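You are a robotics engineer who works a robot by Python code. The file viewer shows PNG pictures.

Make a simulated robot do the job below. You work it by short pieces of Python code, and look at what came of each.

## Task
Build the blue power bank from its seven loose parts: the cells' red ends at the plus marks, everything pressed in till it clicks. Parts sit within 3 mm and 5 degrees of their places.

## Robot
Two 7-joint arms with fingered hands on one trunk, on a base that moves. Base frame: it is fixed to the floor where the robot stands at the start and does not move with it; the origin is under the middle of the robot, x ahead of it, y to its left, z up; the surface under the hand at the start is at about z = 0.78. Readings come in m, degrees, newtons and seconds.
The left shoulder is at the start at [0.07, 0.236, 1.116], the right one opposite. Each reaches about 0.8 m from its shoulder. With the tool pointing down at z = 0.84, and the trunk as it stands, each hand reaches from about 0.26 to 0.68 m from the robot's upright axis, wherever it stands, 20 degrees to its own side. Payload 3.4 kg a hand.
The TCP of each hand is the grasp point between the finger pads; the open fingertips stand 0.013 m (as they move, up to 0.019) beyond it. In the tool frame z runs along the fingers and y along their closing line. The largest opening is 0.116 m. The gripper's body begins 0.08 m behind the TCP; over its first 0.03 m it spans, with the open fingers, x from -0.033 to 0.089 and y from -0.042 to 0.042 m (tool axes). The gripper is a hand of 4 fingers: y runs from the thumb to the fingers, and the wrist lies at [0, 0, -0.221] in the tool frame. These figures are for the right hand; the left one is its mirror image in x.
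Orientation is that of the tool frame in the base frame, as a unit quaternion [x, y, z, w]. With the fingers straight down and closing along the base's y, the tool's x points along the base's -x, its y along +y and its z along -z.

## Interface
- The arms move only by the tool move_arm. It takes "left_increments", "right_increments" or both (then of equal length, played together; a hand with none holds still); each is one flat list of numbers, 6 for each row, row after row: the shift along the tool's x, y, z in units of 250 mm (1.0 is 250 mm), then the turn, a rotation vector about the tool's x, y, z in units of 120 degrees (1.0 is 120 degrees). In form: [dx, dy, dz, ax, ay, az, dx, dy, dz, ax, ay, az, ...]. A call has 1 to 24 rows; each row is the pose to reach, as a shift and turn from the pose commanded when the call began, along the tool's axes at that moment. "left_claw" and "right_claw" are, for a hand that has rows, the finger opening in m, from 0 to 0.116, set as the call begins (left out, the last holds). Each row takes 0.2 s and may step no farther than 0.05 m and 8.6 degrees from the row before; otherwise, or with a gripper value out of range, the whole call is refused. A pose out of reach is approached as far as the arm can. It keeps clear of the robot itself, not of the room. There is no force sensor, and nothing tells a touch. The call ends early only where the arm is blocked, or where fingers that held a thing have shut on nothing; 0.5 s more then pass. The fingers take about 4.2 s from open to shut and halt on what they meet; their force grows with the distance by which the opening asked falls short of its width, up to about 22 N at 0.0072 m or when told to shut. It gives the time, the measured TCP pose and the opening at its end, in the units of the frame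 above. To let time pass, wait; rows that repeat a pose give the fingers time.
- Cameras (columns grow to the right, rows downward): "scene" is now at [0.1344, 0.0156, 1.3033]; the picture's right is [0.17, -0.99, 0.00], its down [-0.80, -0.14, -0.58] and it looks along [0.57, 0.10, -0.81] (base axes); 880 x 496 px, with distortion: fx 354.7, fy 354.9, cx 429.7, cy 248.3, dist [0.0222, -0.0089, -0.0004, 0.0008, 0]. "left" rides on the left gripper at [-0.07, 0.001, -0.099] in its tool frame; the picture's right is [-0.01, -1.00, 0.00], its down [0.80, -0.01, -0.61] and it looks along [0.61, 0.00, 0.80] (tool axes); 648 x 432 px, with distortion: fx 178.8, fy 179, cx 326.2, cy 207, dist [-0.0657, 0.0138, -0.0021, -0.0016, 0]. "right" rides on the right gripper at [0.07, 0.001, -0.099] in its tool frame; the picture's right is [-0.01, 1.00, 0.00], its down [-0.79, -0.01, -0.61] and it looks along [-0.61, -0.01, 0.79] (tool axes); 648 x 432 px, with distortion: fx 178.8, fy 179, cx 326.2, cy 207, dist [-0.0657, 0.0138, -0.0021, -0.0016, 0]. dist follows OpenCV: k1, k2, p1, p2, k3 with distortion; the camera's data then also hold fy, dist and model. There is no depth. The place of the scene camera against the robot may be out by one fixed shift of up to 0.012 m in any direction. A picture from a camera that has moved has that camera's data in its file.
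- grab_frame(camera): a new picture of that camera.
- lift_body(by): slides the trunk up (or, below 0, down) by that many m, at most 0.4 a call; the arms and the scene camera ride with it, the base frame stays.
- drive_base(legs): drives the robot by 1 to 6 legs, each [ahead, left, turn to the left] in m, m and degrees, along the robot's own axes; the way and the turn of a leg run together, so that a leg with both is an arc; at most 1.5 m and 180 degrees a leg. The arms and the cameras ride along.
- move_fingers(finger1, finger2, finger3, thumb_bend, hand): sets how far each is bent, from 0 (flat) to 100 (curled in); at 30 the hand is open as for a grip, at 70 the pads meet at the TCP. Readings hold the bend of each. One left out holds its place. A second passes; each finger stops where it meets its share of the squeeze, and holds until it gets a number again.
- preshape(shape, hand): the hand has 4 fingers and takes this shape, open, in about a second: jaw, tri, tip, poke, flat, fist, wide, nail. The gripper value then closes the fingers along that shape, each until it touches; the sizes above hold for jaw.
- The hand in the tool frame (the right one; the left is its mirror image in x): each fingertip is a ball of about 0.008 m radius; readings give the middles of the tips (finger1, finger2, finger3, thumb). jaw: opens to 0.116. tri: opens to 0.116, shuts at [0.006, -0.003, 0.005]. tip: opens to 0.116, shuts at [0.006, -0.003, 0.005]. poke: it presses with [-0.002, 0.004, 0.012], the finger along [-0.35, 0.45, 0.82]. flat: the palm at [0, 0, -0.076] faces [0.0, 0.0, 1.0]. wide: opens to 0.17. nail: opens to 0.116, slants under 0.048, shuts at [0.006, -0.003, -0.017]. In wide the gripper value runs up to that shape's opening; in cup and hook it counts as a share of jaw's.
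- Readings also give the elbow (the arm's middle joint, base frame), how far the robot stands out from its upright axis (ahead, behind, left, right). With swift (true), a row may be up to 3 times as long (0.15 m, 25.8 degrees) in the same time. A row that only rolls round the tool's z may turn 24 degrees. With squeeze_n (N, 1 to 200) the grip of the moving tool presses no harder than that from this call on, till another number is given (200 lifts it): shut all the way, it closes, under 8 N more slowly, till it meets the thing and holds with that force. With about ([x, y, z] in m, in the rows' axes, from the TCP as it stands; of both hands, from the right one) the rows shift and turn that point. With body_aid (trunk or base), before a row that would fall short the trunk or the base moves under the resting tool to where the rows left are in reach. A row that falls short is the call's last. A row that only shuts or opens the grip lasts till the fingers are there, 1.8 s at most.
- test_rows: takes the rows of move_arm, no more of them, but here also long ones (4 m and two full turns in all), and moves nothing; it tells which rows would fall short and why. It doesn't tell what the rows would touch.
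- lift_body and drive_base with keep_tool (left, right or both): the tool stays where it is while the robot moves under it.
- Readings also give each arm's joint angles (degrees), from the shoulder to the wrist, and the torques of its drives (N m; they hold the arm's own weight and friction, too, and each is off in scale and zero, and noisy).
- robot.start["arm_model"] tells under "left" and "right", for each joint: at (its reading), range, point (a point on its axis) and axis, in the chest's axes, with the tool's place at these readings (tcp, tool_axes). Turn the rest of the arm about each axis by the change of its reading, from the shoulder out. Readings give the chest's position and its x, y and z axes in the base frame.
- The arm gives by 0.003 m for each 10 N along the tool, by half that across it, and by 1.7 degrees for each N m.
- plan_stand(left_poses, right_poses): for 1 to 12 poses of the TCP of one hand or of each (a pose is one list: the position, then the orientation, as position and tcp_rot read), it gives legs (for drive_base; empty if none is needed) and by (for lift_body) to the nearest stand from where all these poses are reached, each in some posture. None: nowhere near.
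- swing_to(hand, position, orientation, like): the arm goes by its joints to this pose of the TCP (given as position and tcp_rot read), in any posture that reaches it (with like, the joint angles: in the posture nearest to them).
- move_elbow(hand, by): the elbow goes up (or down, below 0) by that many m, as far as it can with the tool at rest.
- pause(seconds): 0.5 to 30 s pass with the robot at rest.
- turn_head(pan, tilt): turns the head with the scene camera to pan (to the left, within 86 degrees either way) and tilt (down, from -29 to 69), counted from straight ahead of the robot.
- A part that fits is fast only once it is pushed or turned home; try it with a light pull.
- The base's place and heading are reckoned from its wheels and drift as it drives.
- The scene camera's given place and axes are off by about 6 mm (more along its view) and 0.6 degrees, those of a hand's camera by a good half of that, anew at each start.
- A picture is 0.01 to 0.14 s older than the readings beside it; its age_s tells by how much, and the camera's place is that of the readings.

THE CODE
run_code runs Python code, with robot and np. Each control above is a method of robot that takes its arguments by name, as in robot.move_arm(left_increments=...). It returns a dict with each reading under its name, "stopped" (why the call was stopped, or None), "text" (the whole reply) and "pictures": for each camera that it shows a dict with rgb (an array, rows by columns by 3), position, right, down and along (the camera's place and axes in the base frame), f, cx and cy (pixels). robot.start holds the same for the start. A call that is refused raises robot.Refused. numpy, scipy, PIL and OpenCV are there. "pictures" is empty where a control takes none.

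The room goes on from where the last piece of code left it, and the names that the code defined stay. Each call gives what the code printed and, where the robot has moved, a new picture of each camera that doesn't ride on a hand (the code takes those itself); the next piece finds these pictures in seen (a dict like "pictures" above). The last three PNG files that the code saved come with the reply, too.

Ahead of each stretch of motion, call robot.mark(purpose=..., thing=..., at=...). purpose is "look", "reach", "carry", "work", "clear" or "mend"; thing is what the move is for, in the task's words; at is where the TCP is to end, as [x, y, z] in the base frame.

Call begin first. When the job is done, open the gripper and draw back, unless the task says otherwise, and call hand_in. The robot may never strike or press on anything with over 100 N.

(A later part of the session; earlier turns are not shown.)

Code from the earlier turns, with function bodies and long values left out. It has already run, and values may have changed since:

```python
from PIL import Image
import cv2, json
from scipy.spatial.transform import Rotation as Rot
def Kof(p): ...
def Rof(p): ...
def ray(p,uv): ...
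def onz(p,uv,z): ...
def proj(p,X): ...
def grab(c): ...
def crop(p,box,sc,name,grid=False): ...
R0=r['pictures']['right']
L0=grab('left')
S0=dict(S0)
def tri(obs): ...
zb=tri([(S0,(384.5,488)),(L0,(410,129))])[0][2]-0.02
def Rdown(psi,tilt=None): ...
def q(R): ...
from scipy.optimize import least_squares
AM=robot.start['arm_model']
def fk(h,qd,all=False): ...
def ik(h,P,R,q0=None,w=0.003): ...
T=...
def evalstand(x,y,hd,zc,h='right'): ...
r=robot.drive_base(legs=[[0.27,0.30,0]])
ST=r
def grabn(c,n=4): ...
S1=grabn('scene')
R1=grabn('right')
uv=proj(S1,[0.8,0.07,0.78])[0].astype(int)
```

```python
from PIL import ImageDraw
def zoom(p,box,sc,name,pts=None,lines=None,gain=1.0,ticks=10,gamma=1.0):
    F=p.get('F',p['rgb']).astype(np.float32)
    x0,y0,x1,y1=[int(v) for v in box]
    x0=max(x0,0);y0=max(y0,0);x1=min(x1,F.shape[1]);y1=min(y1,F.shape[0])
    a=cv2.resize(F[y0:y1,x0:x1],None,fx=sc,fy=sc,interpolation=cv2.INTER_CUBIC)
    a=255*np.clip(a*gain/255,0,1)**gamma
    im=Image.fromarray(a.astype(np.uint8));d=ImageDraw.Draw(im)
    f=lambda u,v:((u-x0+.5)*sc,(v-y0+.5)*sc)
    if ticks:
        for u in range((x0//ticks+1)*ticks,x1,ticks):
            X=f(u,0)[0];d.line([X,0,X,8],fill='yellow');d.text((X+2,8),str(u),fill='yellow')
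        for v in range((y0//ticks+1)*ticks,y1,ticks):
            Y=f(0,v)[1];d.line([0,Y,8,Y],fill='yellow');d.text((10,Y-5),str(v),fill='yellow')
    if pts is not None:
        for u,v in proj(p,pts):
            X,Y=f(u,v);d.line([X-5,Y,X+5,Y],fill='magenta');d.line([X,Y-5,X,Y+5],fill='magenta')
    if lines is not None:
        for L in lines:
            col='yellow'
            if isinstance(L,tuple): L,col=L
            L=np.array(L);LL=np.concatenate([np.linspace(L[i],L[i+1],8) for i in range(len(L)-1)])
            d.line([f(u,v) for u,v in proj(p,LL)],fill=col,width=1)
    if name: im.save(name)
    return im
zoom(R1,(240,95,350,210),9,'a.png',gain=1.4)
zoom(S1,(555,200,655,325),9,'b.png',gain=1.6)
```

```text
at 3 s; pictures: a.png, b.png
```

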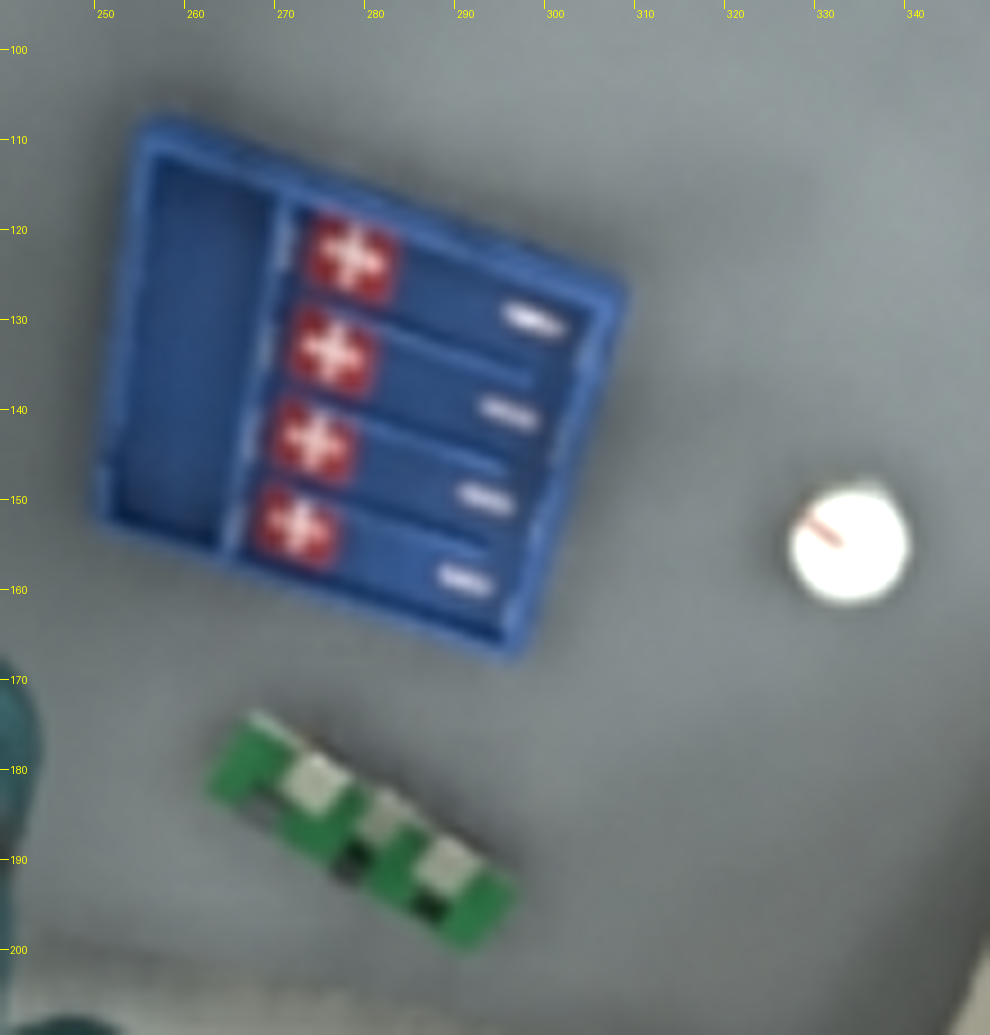

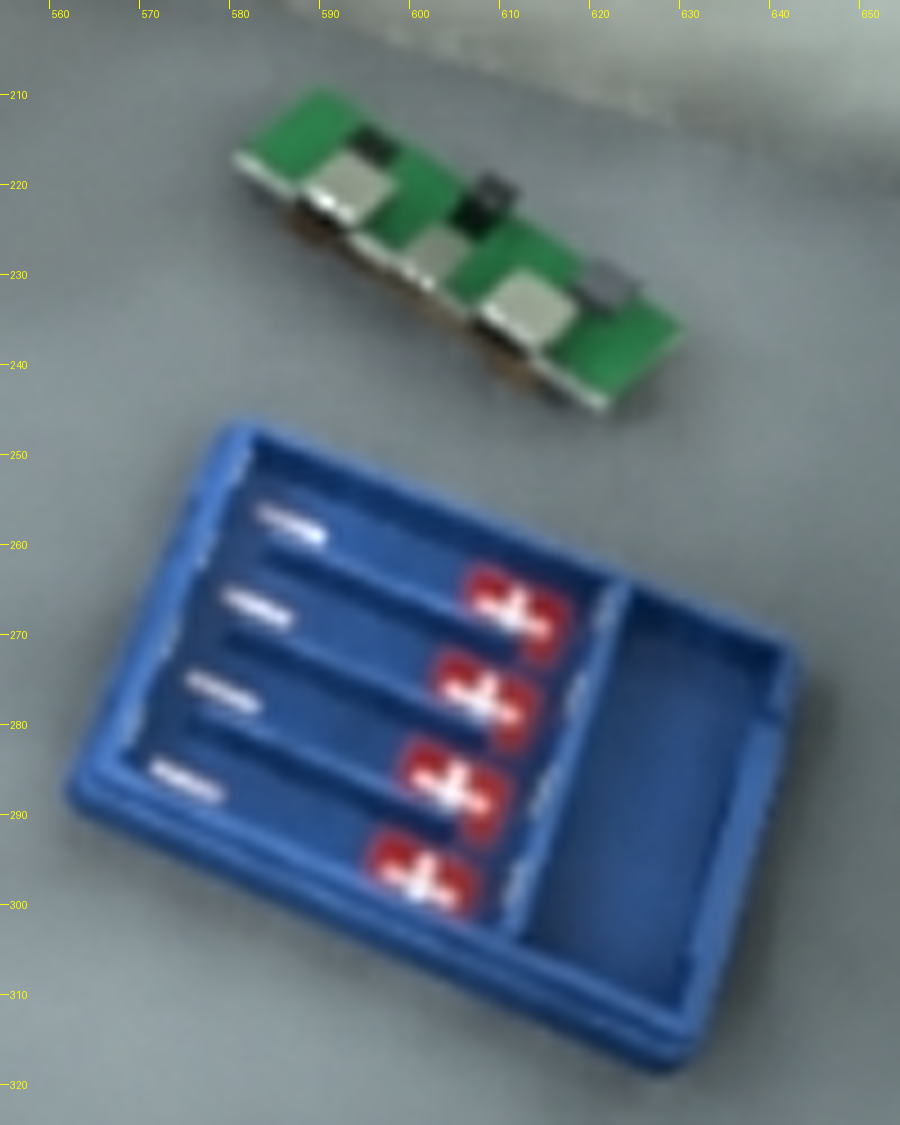

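```python
def Z(x0,y0,sc): return lambda X,Y:(x0+X/sc-.5,y0+Y/sc-.5)
za=Z(240,95,9);zs=Z(555,200,9)
for n,a,b in [('p0',(352,258),(421,877)),('p1',(333,352),(453,786)),('p2',(315,441),(484,697)),('p3',(297,526),(514,611)),('m0',(533,320),(187,780)),('m1',(509,412),(223,693)),('m2',(487,498),(258,608)),('m3',(466,579),(292,524)),('b0',(248,718),(606,398)),('b1',(203,785),(685,328)),('b2',(470,953),(322,85)),('b3',(520,895),(237,150))]:
    print(n,tri([(R1,za(*a)),(S1,zs(*b))]))
print(tri([(R1,(408,51)),(S1,(450,339))]))
```

```text
p0 (array([0.7181, 0.0761, 0.7835]), [array([1. , 0.4]), array([1.2, 0.5])])
p1 (array([0.7377, 0.0688, 0.7849]), [array([0.9, 0.4]), array([1.2, 0.5])])
p2 (array([0.7571, 0.0617, 0.7868]), [array([1. , 0.3]), array([1.2, 0.5])])
p3 (array([0.7769, 0.0542, 0.788 ]), [array([1. , 0.4]), array([1.3, 0.5])])
m0 (array([0.7335, 0.1145, 0.78  ]), [array([1.2, 0.6]), array([1.4, 0.8])])
m1 (array([0.7538, 0.1067, 0.7803]), [array([1.1, 0.5]), array([1.4, 0.8])])
m2 (array([0.7736, 0.0993, 0.7817]), [array([1. , 0.5]), array([1.3, 0.7])])
m3 (array([0.7928, 0.0922, 0.7843]), [array([1. , 0.5]), array([1.3, 0.7])])
b0 (array([0.8202, 0.0372, 0.802 ]), [array([1.1, 0.3]), array([1.4, 0.5])])
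b1 (array([0.8347, 0.024 , 0.8088]), [array([0.8, 0.2]), array([1.1, 0.4])])
b2 (array([0.8933, 0.0834, 0.802 ]), [array([1.1, 0.7]), array([1.4, 1.1])])
b3 (array([0.882 , 0.0974, 0.7911]), [array([1.2, 0.8]), array([1.6, 1.2])])
(array([0.6076, 0.31  , 0.7765]), [array([1.1, 1.1]), array([1.2, 1.3])])
at 3 s; pictures: none, as the robot has not moved
```

```python
zoom(S0,(690,340,830,470),6,'a.png',gain=2)
zoom(S1,(500,150,880,330),3,'b.png',gain=2,ticks=20)
nn=np.array([np.cos(np.radians(-15.8)),np.sin(np.radians(-15.8)),0])
for z in (0.765,0.775):
    print([round(onz(S1,uv,z)@nn,3) for uv in [(530,183),(640,216),(760,251),(870,284)]],[round(onz(R1,uv,z)@nn,3) for uv in [(52,157),(150,180),(250,200),(340,215)]], round(onz(S1,(606,227),z+.01)@nn,3))
print([round(onz(S0,uv,0)@nn,3) for uv in [(720,391),(776,412)]])
```

```text
[np.float64(0.899), np.float64(0.9), np.float64(0.904), np.float64(0.905)] [np.float64(0.888), np.float64(0.895), np.float64(0.891), np.float64(0.878)] 0.833
[np.float64(0.888), np.float64(0.889), np.float64(0.893), np.float64(0.894)] [np.float64(0.88), np.float64(0.887), np.float64(0.883), np.float64(0.87)] 0.823
[np.float64(0.854), np.float64(0.86)]
at 3 s; pictures: a.png, b.png
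```

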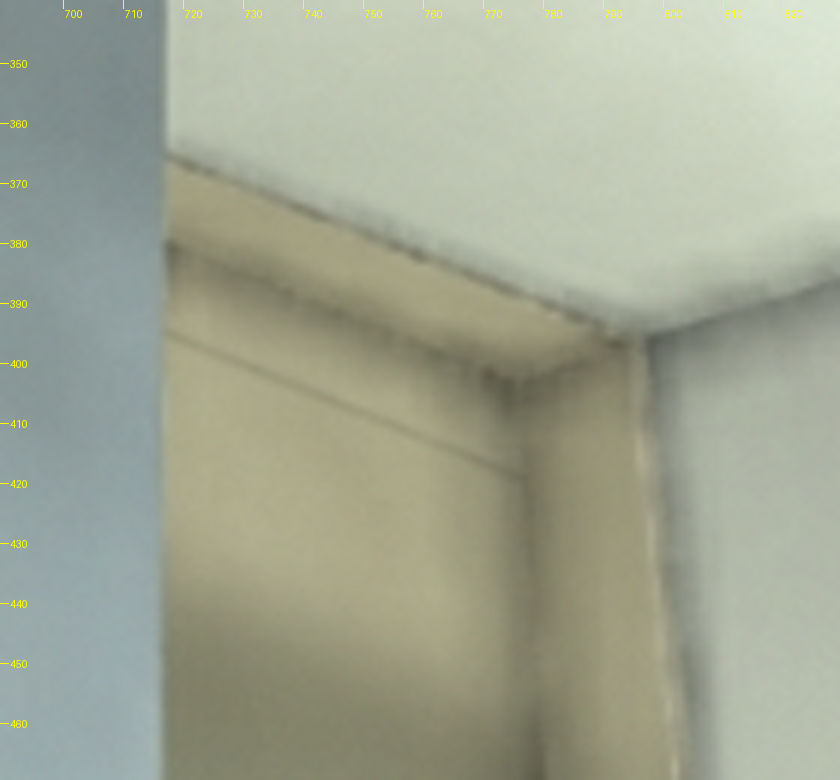

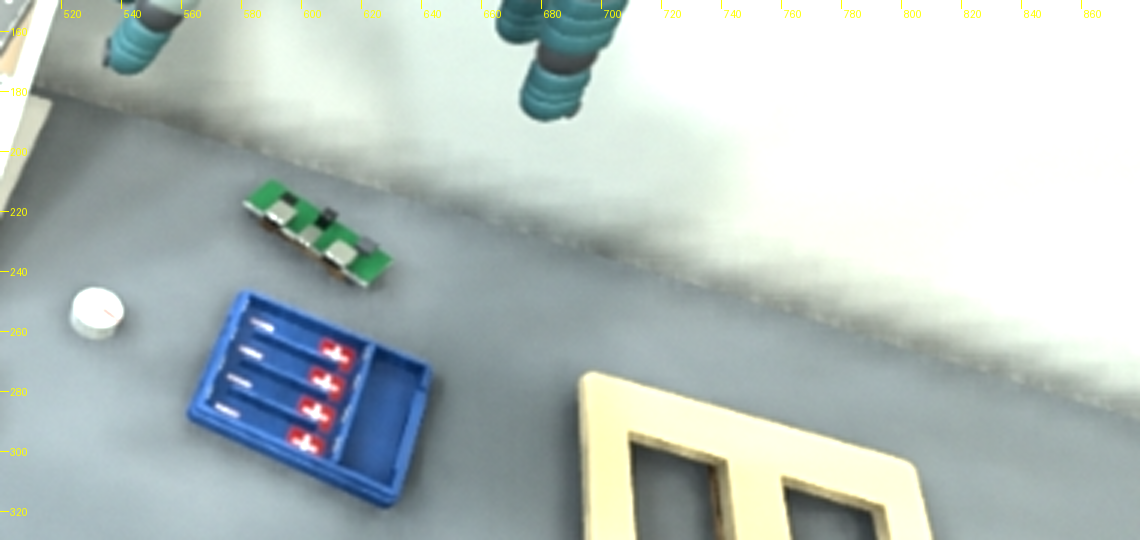

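```python
def pose(r=None,h='right'):
    r=r or ST
    return np.array(r[h+'_position'],float),Rot.from_quat(r[h+'_tcp_rot']).as_matrix()
def yaw(R): return np.degrees(np.arctan2(-R[0,1],R[1,1]))
def path(P0,R0_,wps,vstep=0.035,rstep=8.0,nmin=1,ease=True):
    # wps: list of (P,R); smooth path through them, eased at both ends
    from scipy.interpolate import PchipInterpolator
    from scipy.spatial.transform import Slerp
    Ps=np.array([P0]+[w[0] for w in wps],float);Rs=Rot.from_matrix(np.array([R0_]+[w[1] for w in wps]))
    c=[max(np.linalg.norm(Ps[i+1]-Ps[i])/vstep,np.degrees((Rs[i].inv()*Rs[i+1]).magnitude())/rstep,1e-3) for i in range(len(wps))]
    s=np.r_[0,np.cumsum(c)];L=s[-1]
    n=max(nmin,int(np.ceil(L+(1.0 if ease and L>1 else 0))))
    w=np.ones(n)
    if ease and n>2: w[0]=w[-1]=0.5
    u=np.minimum(np.cumsum(w)/w.sum()*L,L)
    return PchipInterpolator(s,Ps)(u),Slerp(s,Rs)(u).as_matrix()
def torows(P0,R0_,Ps,Rs):
    return [float(v) for P,R in zip(Ps,Rs) for v in np.r_[R0_.T@(P-P0)/0.25,np.degrees(Rot.from_matrix(R0_.T@R).as_rotvec())/120]]
def rep(r,h='right'):
    P,R=pose(r,h);print('t',r['time_s'],'stop',r['stopped'],'P',P,'yaw %.2f'%yaw(R),'zax',R[:,2].round(4),'w',r[h+'_width'],'q',r[h+'_joint angles'],'tau',r[h+'_joint torques'])
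def go(wps,claw=None,h='right',test=False,vstep=0.035,rstep=8.0,nmin=1,**kw):
    global ST
    P0,R0_=pose(ST,h);Ps,Rs=path(P0,R0_,wps,vstep,rstep,nmin)
    if test:
        k=np.unique(np.linspace(0,len(Ps)-1,min(24,len(Ps))).round().astype(int))
        t=robot.test_rows(**{h+'_increments':torows(P0,R0_,Ps[k],Rs[k])});print(len(Ps),'rows:',t['text']);return t
    for i in range(0,len(Ps),24):
        a={h+'_increments':torows(P0,R0_,Ps[i:i+24],Rs[i:i+24])}
        if claw is not None and i==0: a[h+'_claw']=float(claw)
        ST=robot.move_arm(**a,**kw)
        if ST['stopped']: print(ST['text']);break
        P0,R0_=Ps[i:i+24][-1],Rs[i:i+24][-1]
    rep(ST,h);return ST
go([([0.76,0.07,0.87],Rdown(-25)),([0.87,0.055,0.83],Rdown(-45)),([0.87,0.055,0.79],Rdown(-45))],test=True)
go([([0.76,0.07,0.87],Rdown(25)),([0.87,0.055,0.83],Rdown(45)),([0.87,0.055,0.79],Rdown(45))],test=True)
```

```text
12 rows: every row is in reach
right fingertips at the last pose, as now bent (base frame): [[0.904, 0.115, 0.786], [0.931, 0.088, 0.786], [0.837, -0.005, 0.786], [0.811, 0.022, 0.786]]
12 rows: every row is in reach
right fingertips at the last pose, as now bent (base frame): [[0.81, 0.088, 0.786], [0.837, 0.115, 0.786], [0.931, 0.022, 0.786], [0.904, -0.005, 0.786]]
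at 3 s; pictures: scene
```

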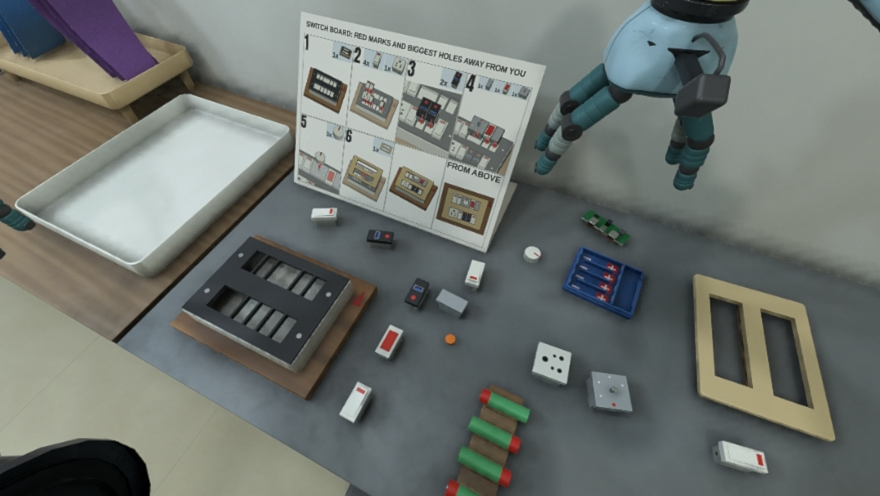

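```python
robot.mark(purpose='reach',thing='circuit board of the power bank',at=[0.775,0.075,0.875])
ST=robot.preshape(shape='tip',hand='right');print(ST['right_fingertips'],ST['right_bend'])
go([([0.775,0.075,0.875],Rdown(-10))],claw=0.07)
print(ST['right_fingertips'],ST['right_bend'])
def snap(c='right',n=4):
    p=grabn(c,n);p['tcp']=pose(ST,'left' if c=='left' else 'right');p['st']={k:v for k,v in ST.items() if k not in('pictures','text')};return p
R2=snap();S2=snap('scene')
zoom(R2,(0,0,648,432),2,'a.png',ticks=50)
zoom(R2,(240,60,420,250),6,'b.png',gain=1.3)
print(ST.keys(), ST['pictures'].keys())
```

```text
[[0.0193, 0.0662, 0.0045], [-0.0187, 0.0654, 0.0047], [-0.0194, -0.0657, 0.0044], [0.0195, -0.0663, 0.005]] [30.0, 30.0, 30.0, 30.0]
t 6.3 stop None P [0.7741 0.0736 0.877 ] yaw -9.87 zax [ 0.0042  0.0016 -1.    ] w 0.0699 q [86.1, 47.9, -87.8, 94.2, -92.8, 89.3, 145.7] tau [12.76, 0.17, 6.7, 0.97, -0.02, 0.09, 0.21]
[[0.0188, 0.0432, 0.005], [-0.02, 0.0428, 0.0053], [-0.0188, -0.0432, 0.0053], [0.0184, -0.043, 0.0053]] [46.0, 46.0, 46.0, 46.0]
dict_keys(['stopped', 'text', 'time_s', 'left_position', 'left_tcp_rot', 'left_width', 'left_shape', 'left_bend', 'left_fingertips', 'left_joint angles', 'left_joint torques', 'left_elbow', 'right_position', 'right_tcp_rot', 'right_width', 'right_shape', 'right_bend', 'right_fingertips', 'right_joint angles', 'right_joint torques', 'right_elbow', "right joints allow a turn about the tool's z of", 'trunk travel left (down, up)', 'robot x, y, heading', 'stands out', 'chest position', 'chest axes', 'head pan, tilt', 'pictures']) dict_keys([])
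at 6 s; pictures: scene, a.png, b.png
```

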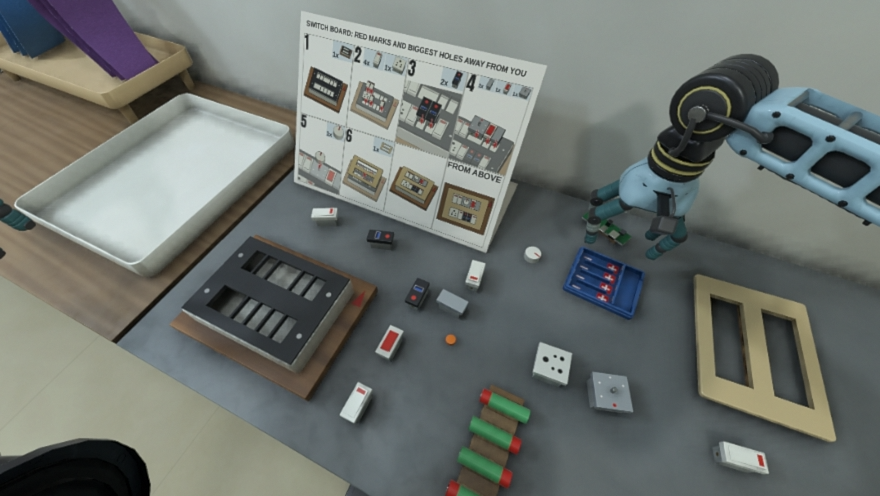

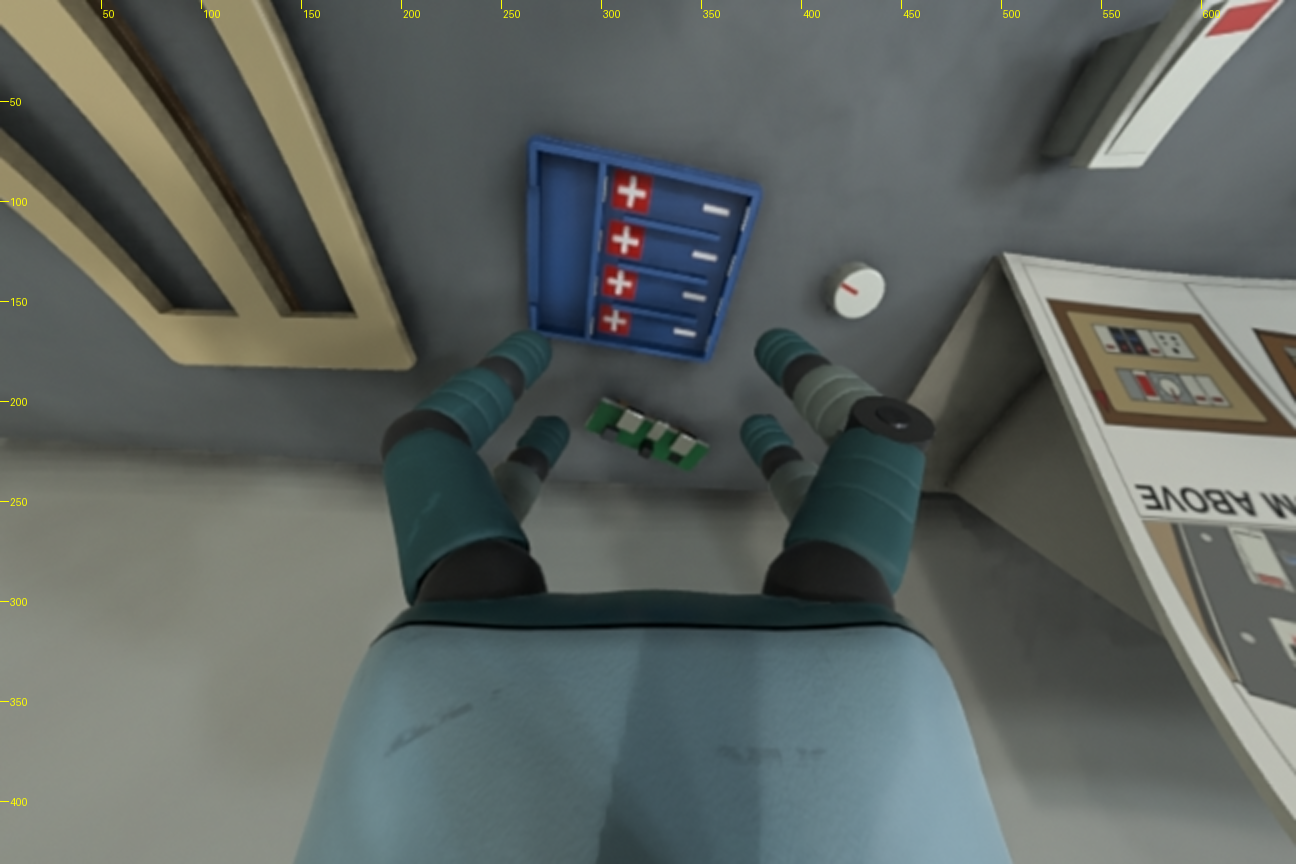

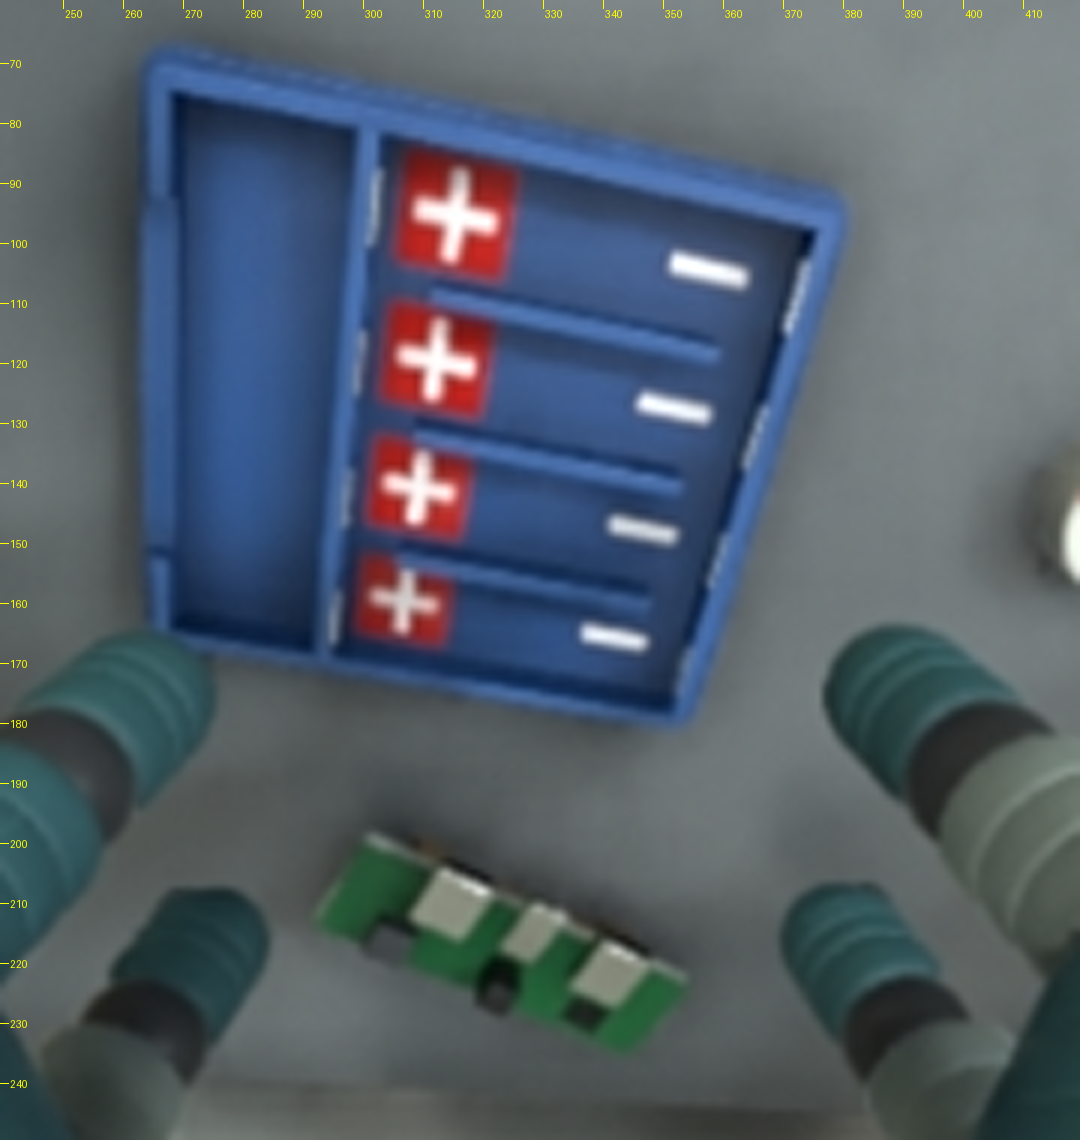

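```python
print(ST['text'])
def cent(p,uv,r=6):
    F=p['F'];g=F[...,1]
    u,v=uv
    for it in range(4):
        x0,y0=int(round(u)),int(round(v));W=g[y0-r:y0+r+1,x0-r:x0+r+1]
        yy,xx=np.mgrid[y0-r:y0+r+1,x0-r:x0+r+1];m=((xx-u)**2+(yy-v)**2<=r*r)
        lo=np.percentile(W[m],30);hi=W[m].max();w=np.clip(W-(lo+.3*(hi-lo)),0,None)*m
        u,v=(w*xx).sum()/w.sum(),(w*yy).sum()/w.sum()
    return np.array([u,v])
zb_=Z(240,60,6)
M1=[cent(R1,za(*a),4) for a in [(352,258),(333,352),(315,441),(297,526),(533,320),(509,412),(487,498),(466,579)]]
M2=[cent(R2,zb_(*a),8) for a in [(456,215),(436,360),(420,487),(404,601),(708,270),(674,408),(643,529),(614,637)]]
XM=[]
for a,b in zip(M1,M2):
    X,e=tri([(R1,a),(R2,b)]);XM.append(X);print(X,e)
XM=np.array(XM);print(np.linalg.norm(np.diff(XM,axis=0),axis=1),np.linalg.norm(XM[4:]-XM[:4],axis=1))
for n,a,b,c in [('b0',(248,718),(606,398),(368,842)),('b1',(203,785),(685,328),(314,921)),('b2',(470,953),(322,85),(628,1055)),('b3',(520,895),(237,150),(690,982))]:
    print(n,tri([(R1,za(*a)),(R2,zb_(*c))]),tri([(S1,zs(*b)),(R2,zb_(*c))]))
P,R=R2['tcp'];tips=[P+R@np.array([sx*.019,sy*.043,.005]) for sx in(1,-1) for sy in (1,-1)]
def ballring(p,C,r=0.008):
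    d=C-np.array(p['position']);D=np.linalg.norm(d);d/=D;a=np.cross(d,[0,0,1.]);a/=np.linalg.norm(a);b=np.cross(d,a)
    rr=r*np.sqrt(1-(r/D)**2);t=np.linspace(0,2*np.pi,25)
    return C-d*r*r/D+rr*(np.outer(np.cos(t),a)+np.outer(np.sin(t),b))
zoom(R2,(235,150,415,250),7,'a.png',gain=1.5,lines=[ballring(R2,c) for c in tips])
zoom(S2,(570,130,720,270),7,'b.png',gain=1.5,lines=[ballring(S2,c) for c in tips])
```

```text
time_s: 6.3
left_position: [0.5445, 0.821, 1.0233]
left_tcp_rot: [0.003, 1.0, 0.0, -0.001]
left_width: 0.1158
left_shape: jaw
left_bend: [30.0, 30.0, 30.0, 30.0]
left_fingertips: [[-0.019, 0.0657, 0.0051], [0.0197, 0.0661, 0.0038], [0.019, -0.066, 0.0049], [-0.0196, -0.0659, 0.0055]]
left_joint angles: [53.3, 123.4, -45.7, 110.2, -67.6, 94.4, -94.7]
left_joint torques: [1.84, 8.76, 3.73, -3.18, 0.11, 0.07, 0.0]
left_elbow: [0.2431, 0.7713, 1.2108]
right_position: [0.7741, 0.0736, 0.877]
right_tcp_rot: [0.086, 0.996, 0.001, 0.002]
right_width: 0.0699
right_shape: tip
right_bend: [46.0, 46.0, 46.0, 46.0]
right_fingertips: [[0.0188, 0.0432, 0.005], [-0.02, 0.0428, 0.0053], [-0.0188, -0.0432, 0.0053], [0.0184, -0.043, 0.0053]]
right_joint angles: [86.1, 47.9, -87.8, 94.2, -92.8, 89.3, 145.7]
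right_joint torques: [12.76, 0.17, 6.7, 0.97, -0.02, 0.09, 0.21]
right_elbow: [0.5383, -0.1239, 1.1045]
right joints allow a turn about the tool's z of: [20.0, -310.0]
trunk travel left (down, up): [-0.623, 0.317]
robot x, y, heading: [0.2696, 0.2989, -0.4]
stands out: [0.557, 0.263, 0.603, 0.485]
chest position: [0.2695, 0.2966, 1.1151]
chest axes: [[1.0, -0.0045, -0.0018], [0.0045, 1.0, -0.0008], [0.0018, 0.0008, 1.0]]
head pan, tilt: [9.8, 54.2]
[0.7213 0.0699 0.7631] [array([-0., -0.]), array([0.1, 0.1])]
[0.7429 0.0614 0.7631] [array([0.1, 0.2]), array([-0.3, -0.4])]
[0.7652 0.0526 0.7609] [array([0.1, 0.4]), array([-0.2, -0.7])]
[0.7864 0.0449 0.7624] [array([-0.1,  0.5]), array([ 0., -1.])]
[0.7349 0.1103 0.7704] [array([0.1, 0.3]), array([-0.2, -0.5])]
[0.7566 0.1025 0.7695] [array([0.1, 0.3]), array([-0.1, -0.5])]
[0.7775 0.0946 0.7705] [array([0. , 0.4]), array([-0.1, -0.7])]
[0.7981 0.0863 0.7715] [array([-0.1,  0.4]), array([ 0.1, -0.8])]
[0.0232 0.024  0.0226 0.0836 0.0231 0.0223 0.0223] [0.0432 0.0438 0.0448 0.044 ]
b0 (array([0.8232, 0.0316, 0.7954]), [array([-0.4,  0.2]), array([ 0.6, -0.5])]) (array([0.8355, 0.0277, 0.7816]), [array([0.7, 1.2]), array([1.2, 1.3])])
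b1 (array([0.8432, 0.0143, 0.7933]), [array([-0.6,  0.2]), array([ 1. , -0.5])]) (array([0.8577, 0.0083, 0.7794]), [array([0.7, 1.5]), array([1.3, 1.6])])
b2 (array([0.9004, 0.0769, 0.7902]), [array([-0.4,  0.3]), array([ 0.6, -0.7])]) (array([0.919 , 0.075 , 0.7762]), [array([-0.3,  0.8]), array([-0.,  1.])])
b3 (array([0.8828, 0.0934, 0.7865]), [array([-0.1,  0.1]), array([ 0.1, -0.2])]) (array([0.8976, 0.0939, 0.7744]), [array([-0.2,  1.1]), array([0.2, 1.4])])
at 6 s; pictures: a.png, b.png
```

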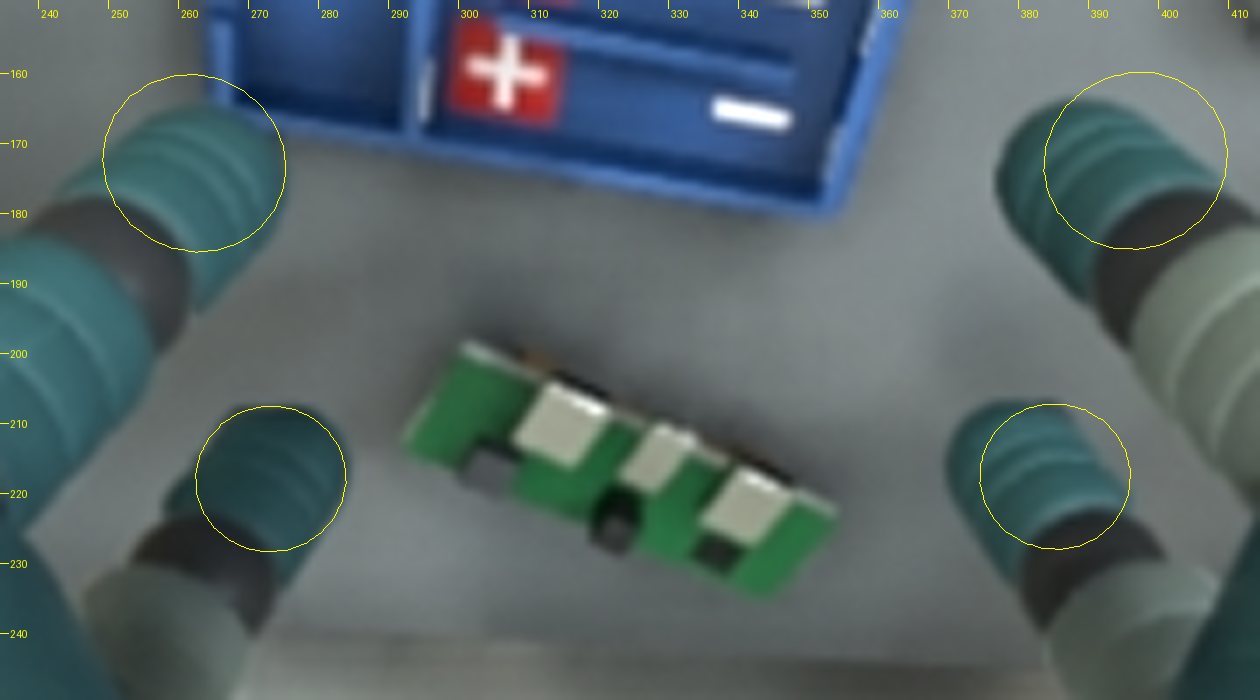

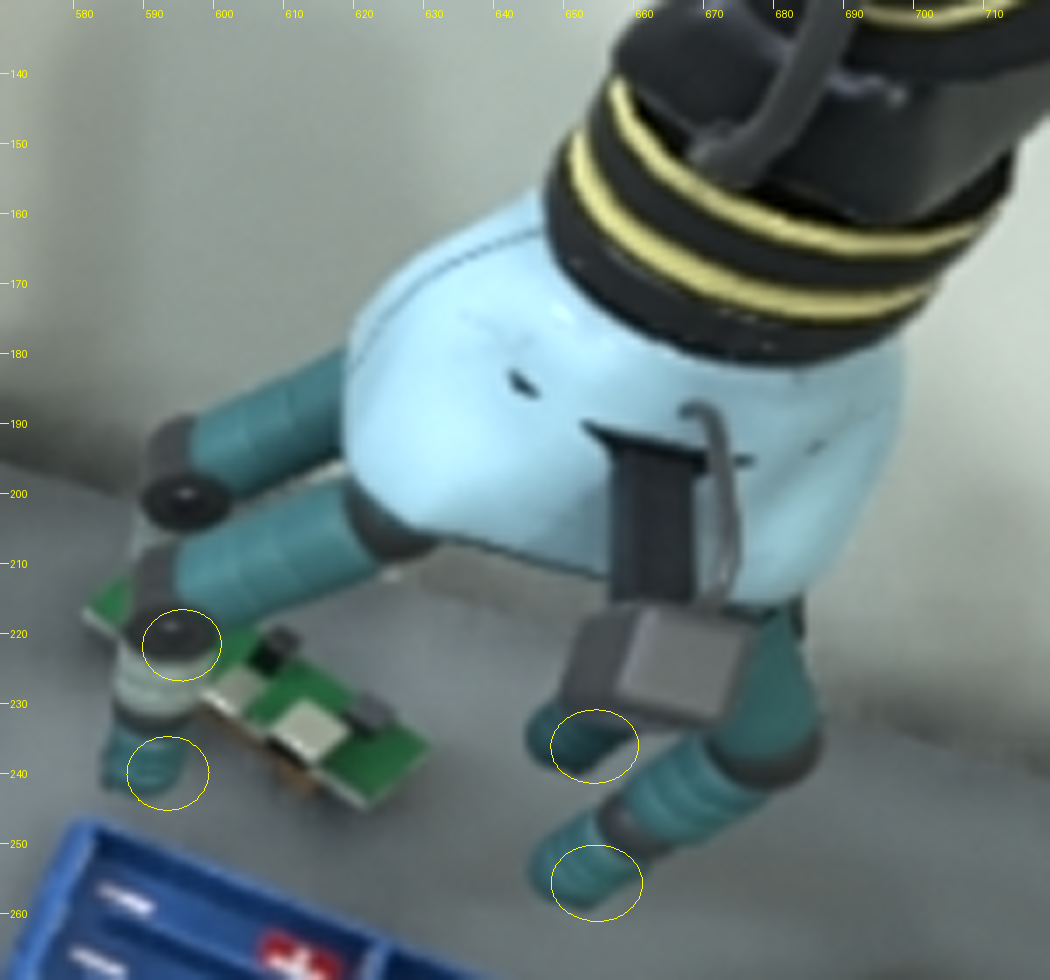

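```python
robot.mark(purpose='reach',thing='circuit board of the power bank',at=[0.85,0.066,0.83])
go([([0.85,0.066,0.83],Rdown(-42))])
print(ST["right joints allow a turn about the tool's z of"],ST['chest position'])
R3=snap(n=8);S3=snap('scene')
zoom(R3,(0,0,648,432),2,'a.png',ticks=50)
zoom(R3,(265,160,385,235),11,'b.png',gain=1.5)
zoom(R3,(130,20,350,200),6,'c.png',gain=1.3)
```

```text
t 7.9 stop None P [0.8514 0.0663 0.8296] yaw -42.35 zax [-0.0022 -0.0056 -1.    ] w 0.0699 q [82.0, 33.4, -88.4, 65.3, -95.1, 84.9, 164.1] tau [14.74, -0.31, 5.76, 0.96, -0.11, -0.03, 0.21]
[10.0, -330.0] [0.2698, 0.2968, 1.1151]
at 8 s; pictures: scene, a.png, b.png, c.png
```

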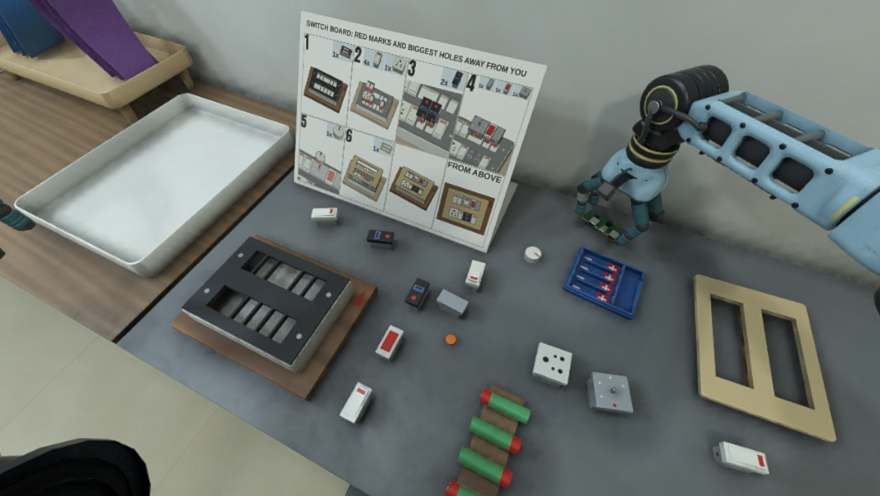

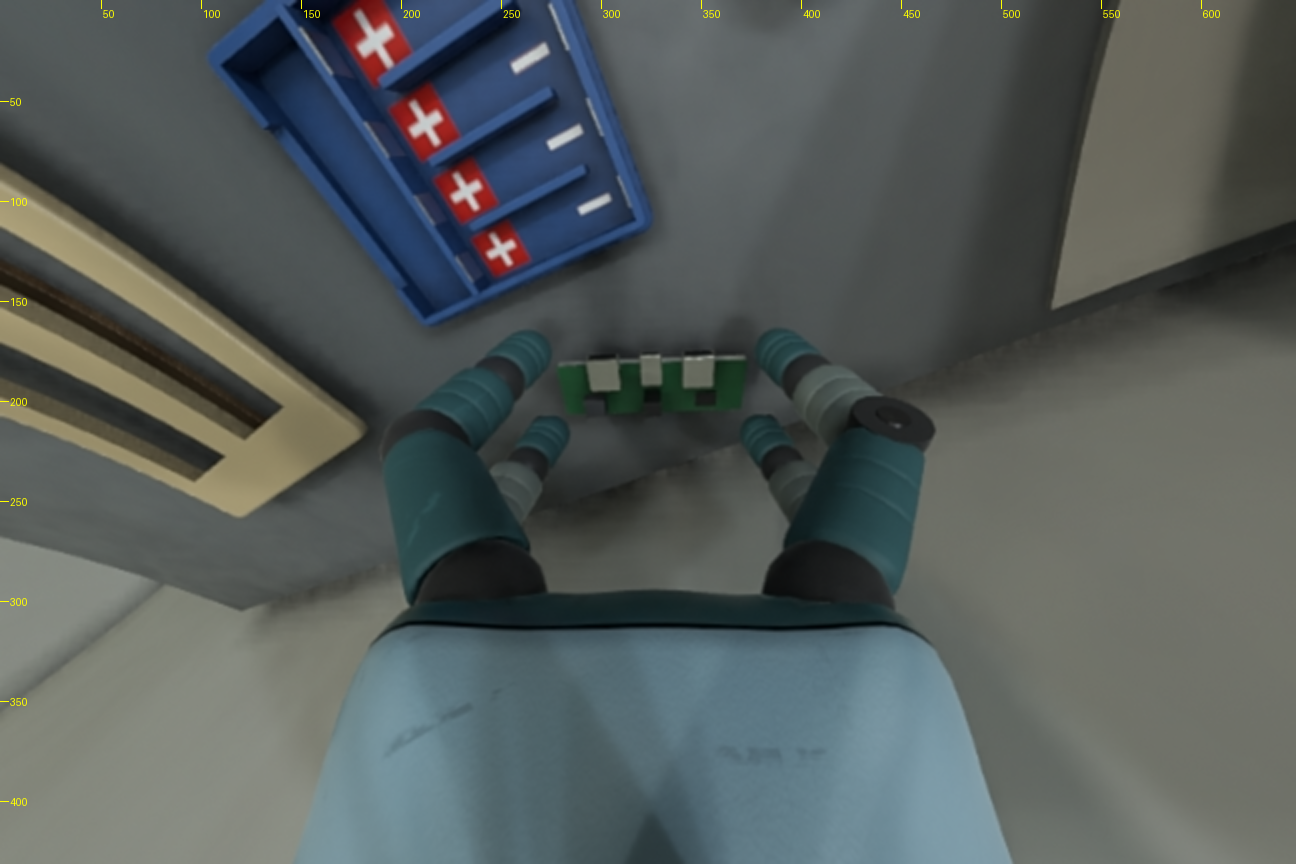

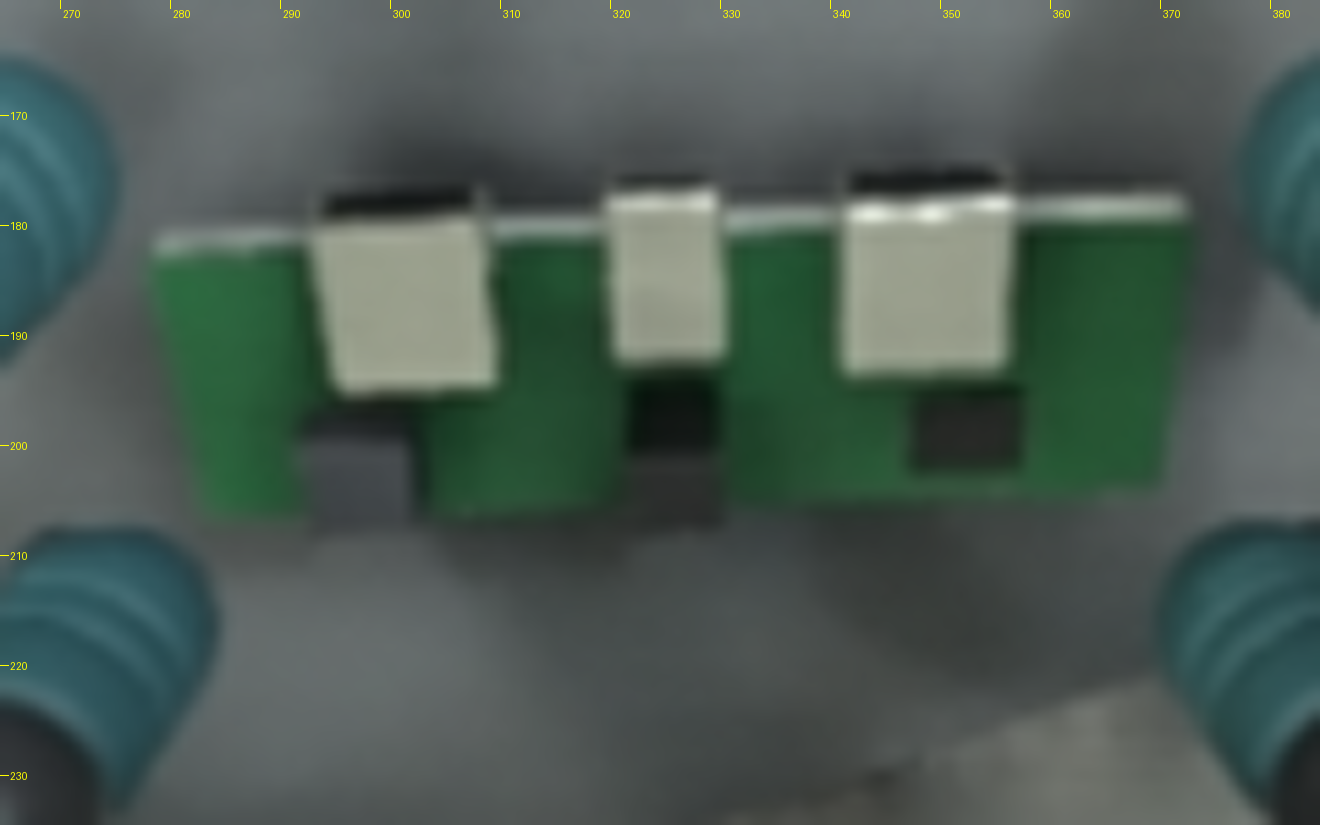

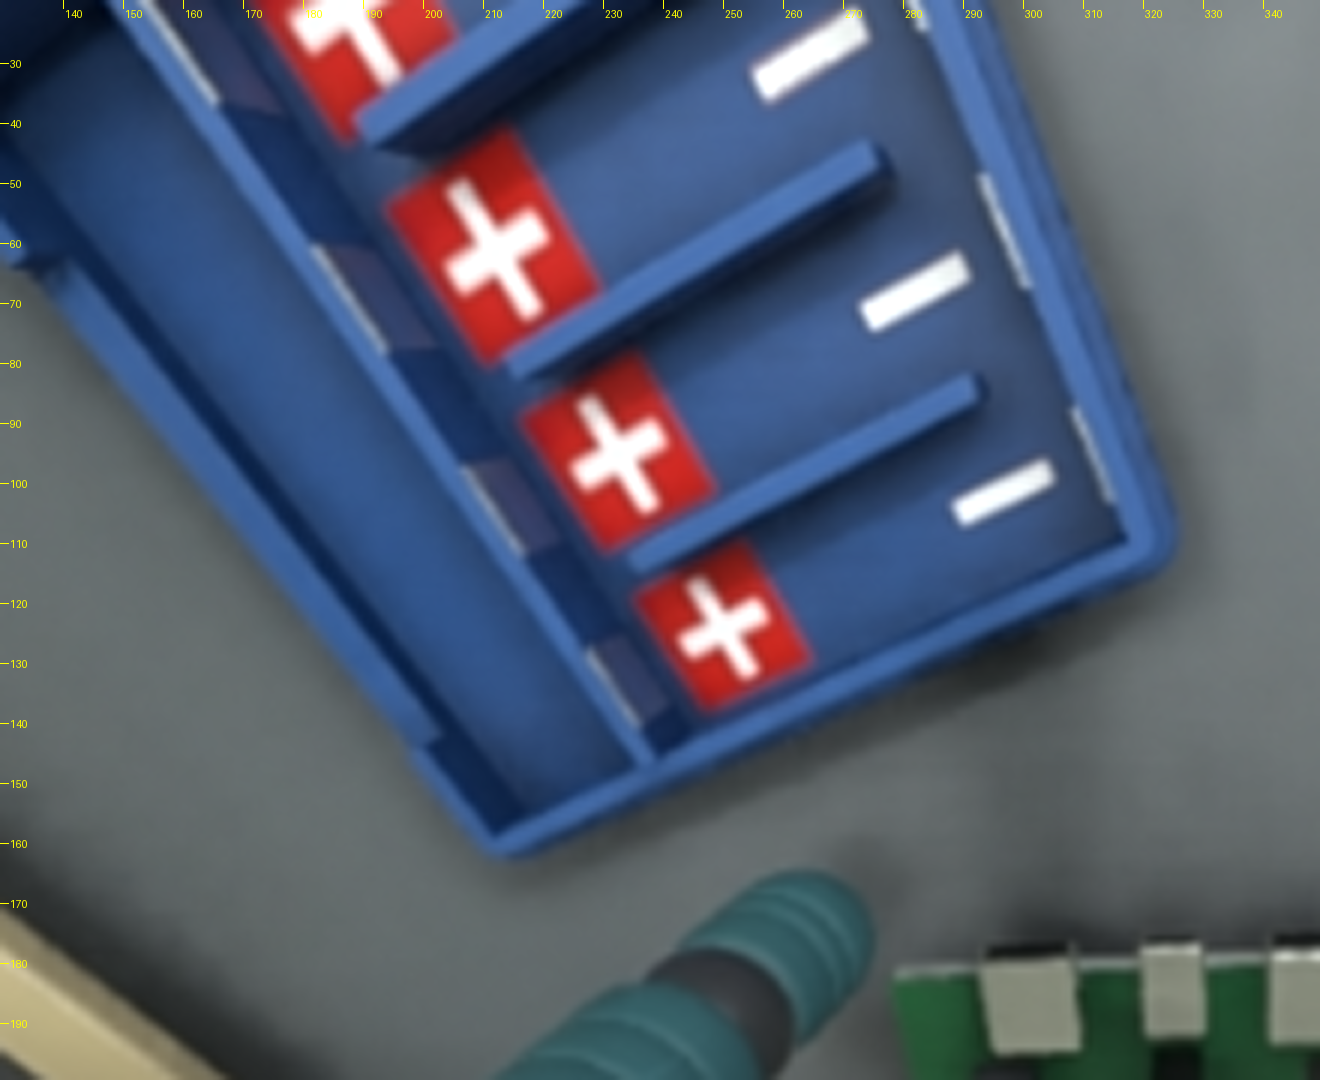

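```python
R1['tcp']=pose(r);R0['tcp']=pose(robot.start)
for p_ in (R0,R1,R2,R3):
    P,R=p_['tcp'];print(R.T@(p_['position']-P),np.degrees(Rot.from_matrix(R.T@Rof(p_)).as_rotvec()))
for p_ in (S1,S2,S3): print(p_['position'],p_['along'],p_['right'])
for i in range(3): print(grab('right')['position'])
zoom(R3,(95,0,215,110),9,'a.png',gain=1.6)
zoom(R2,(285,190,360,240),16,'b.png',gain=1.8)
zoom(S1,(572,202,638,250),18,'c.png',gain=1.8)
```

```text
[ 0.0714 -0.0008 -0.0999] [-29.1427 -29.4127  87.1451]
[ 0.0708 -0.0016 -0.0981] [-29.1902 -29.4343  86.9636]
[ 0.0706 -0.0018 -0.0985] [-29.1823 -29.4546  86.7252]
[ 0.0698 -0.0018 -0.0993] [-29.1862 -29.3888  86.8798]
[0.4006 0.3085 1.3035] [ 0.5755  0.097  -0.812 ] [ 0.1654 -0.9862 -0.0006]
[0.4017 0.31   1.303 ] [ 0.5748  0.0961 -0.8127] [ 0.1655 -0.9862  0.0005]
[0.4021 0.3102 1.303 ] [ 0.5746  0.0959 -0.8128] [ 0.1655 -0.9862  0.0006]
[0.7988 0.1126 0.9288]
[0.7988 0.1126 0.9288]
[0.7988 0.1126 0.9288]
at 8 s; pictures: a.png, b.png, c.png
```

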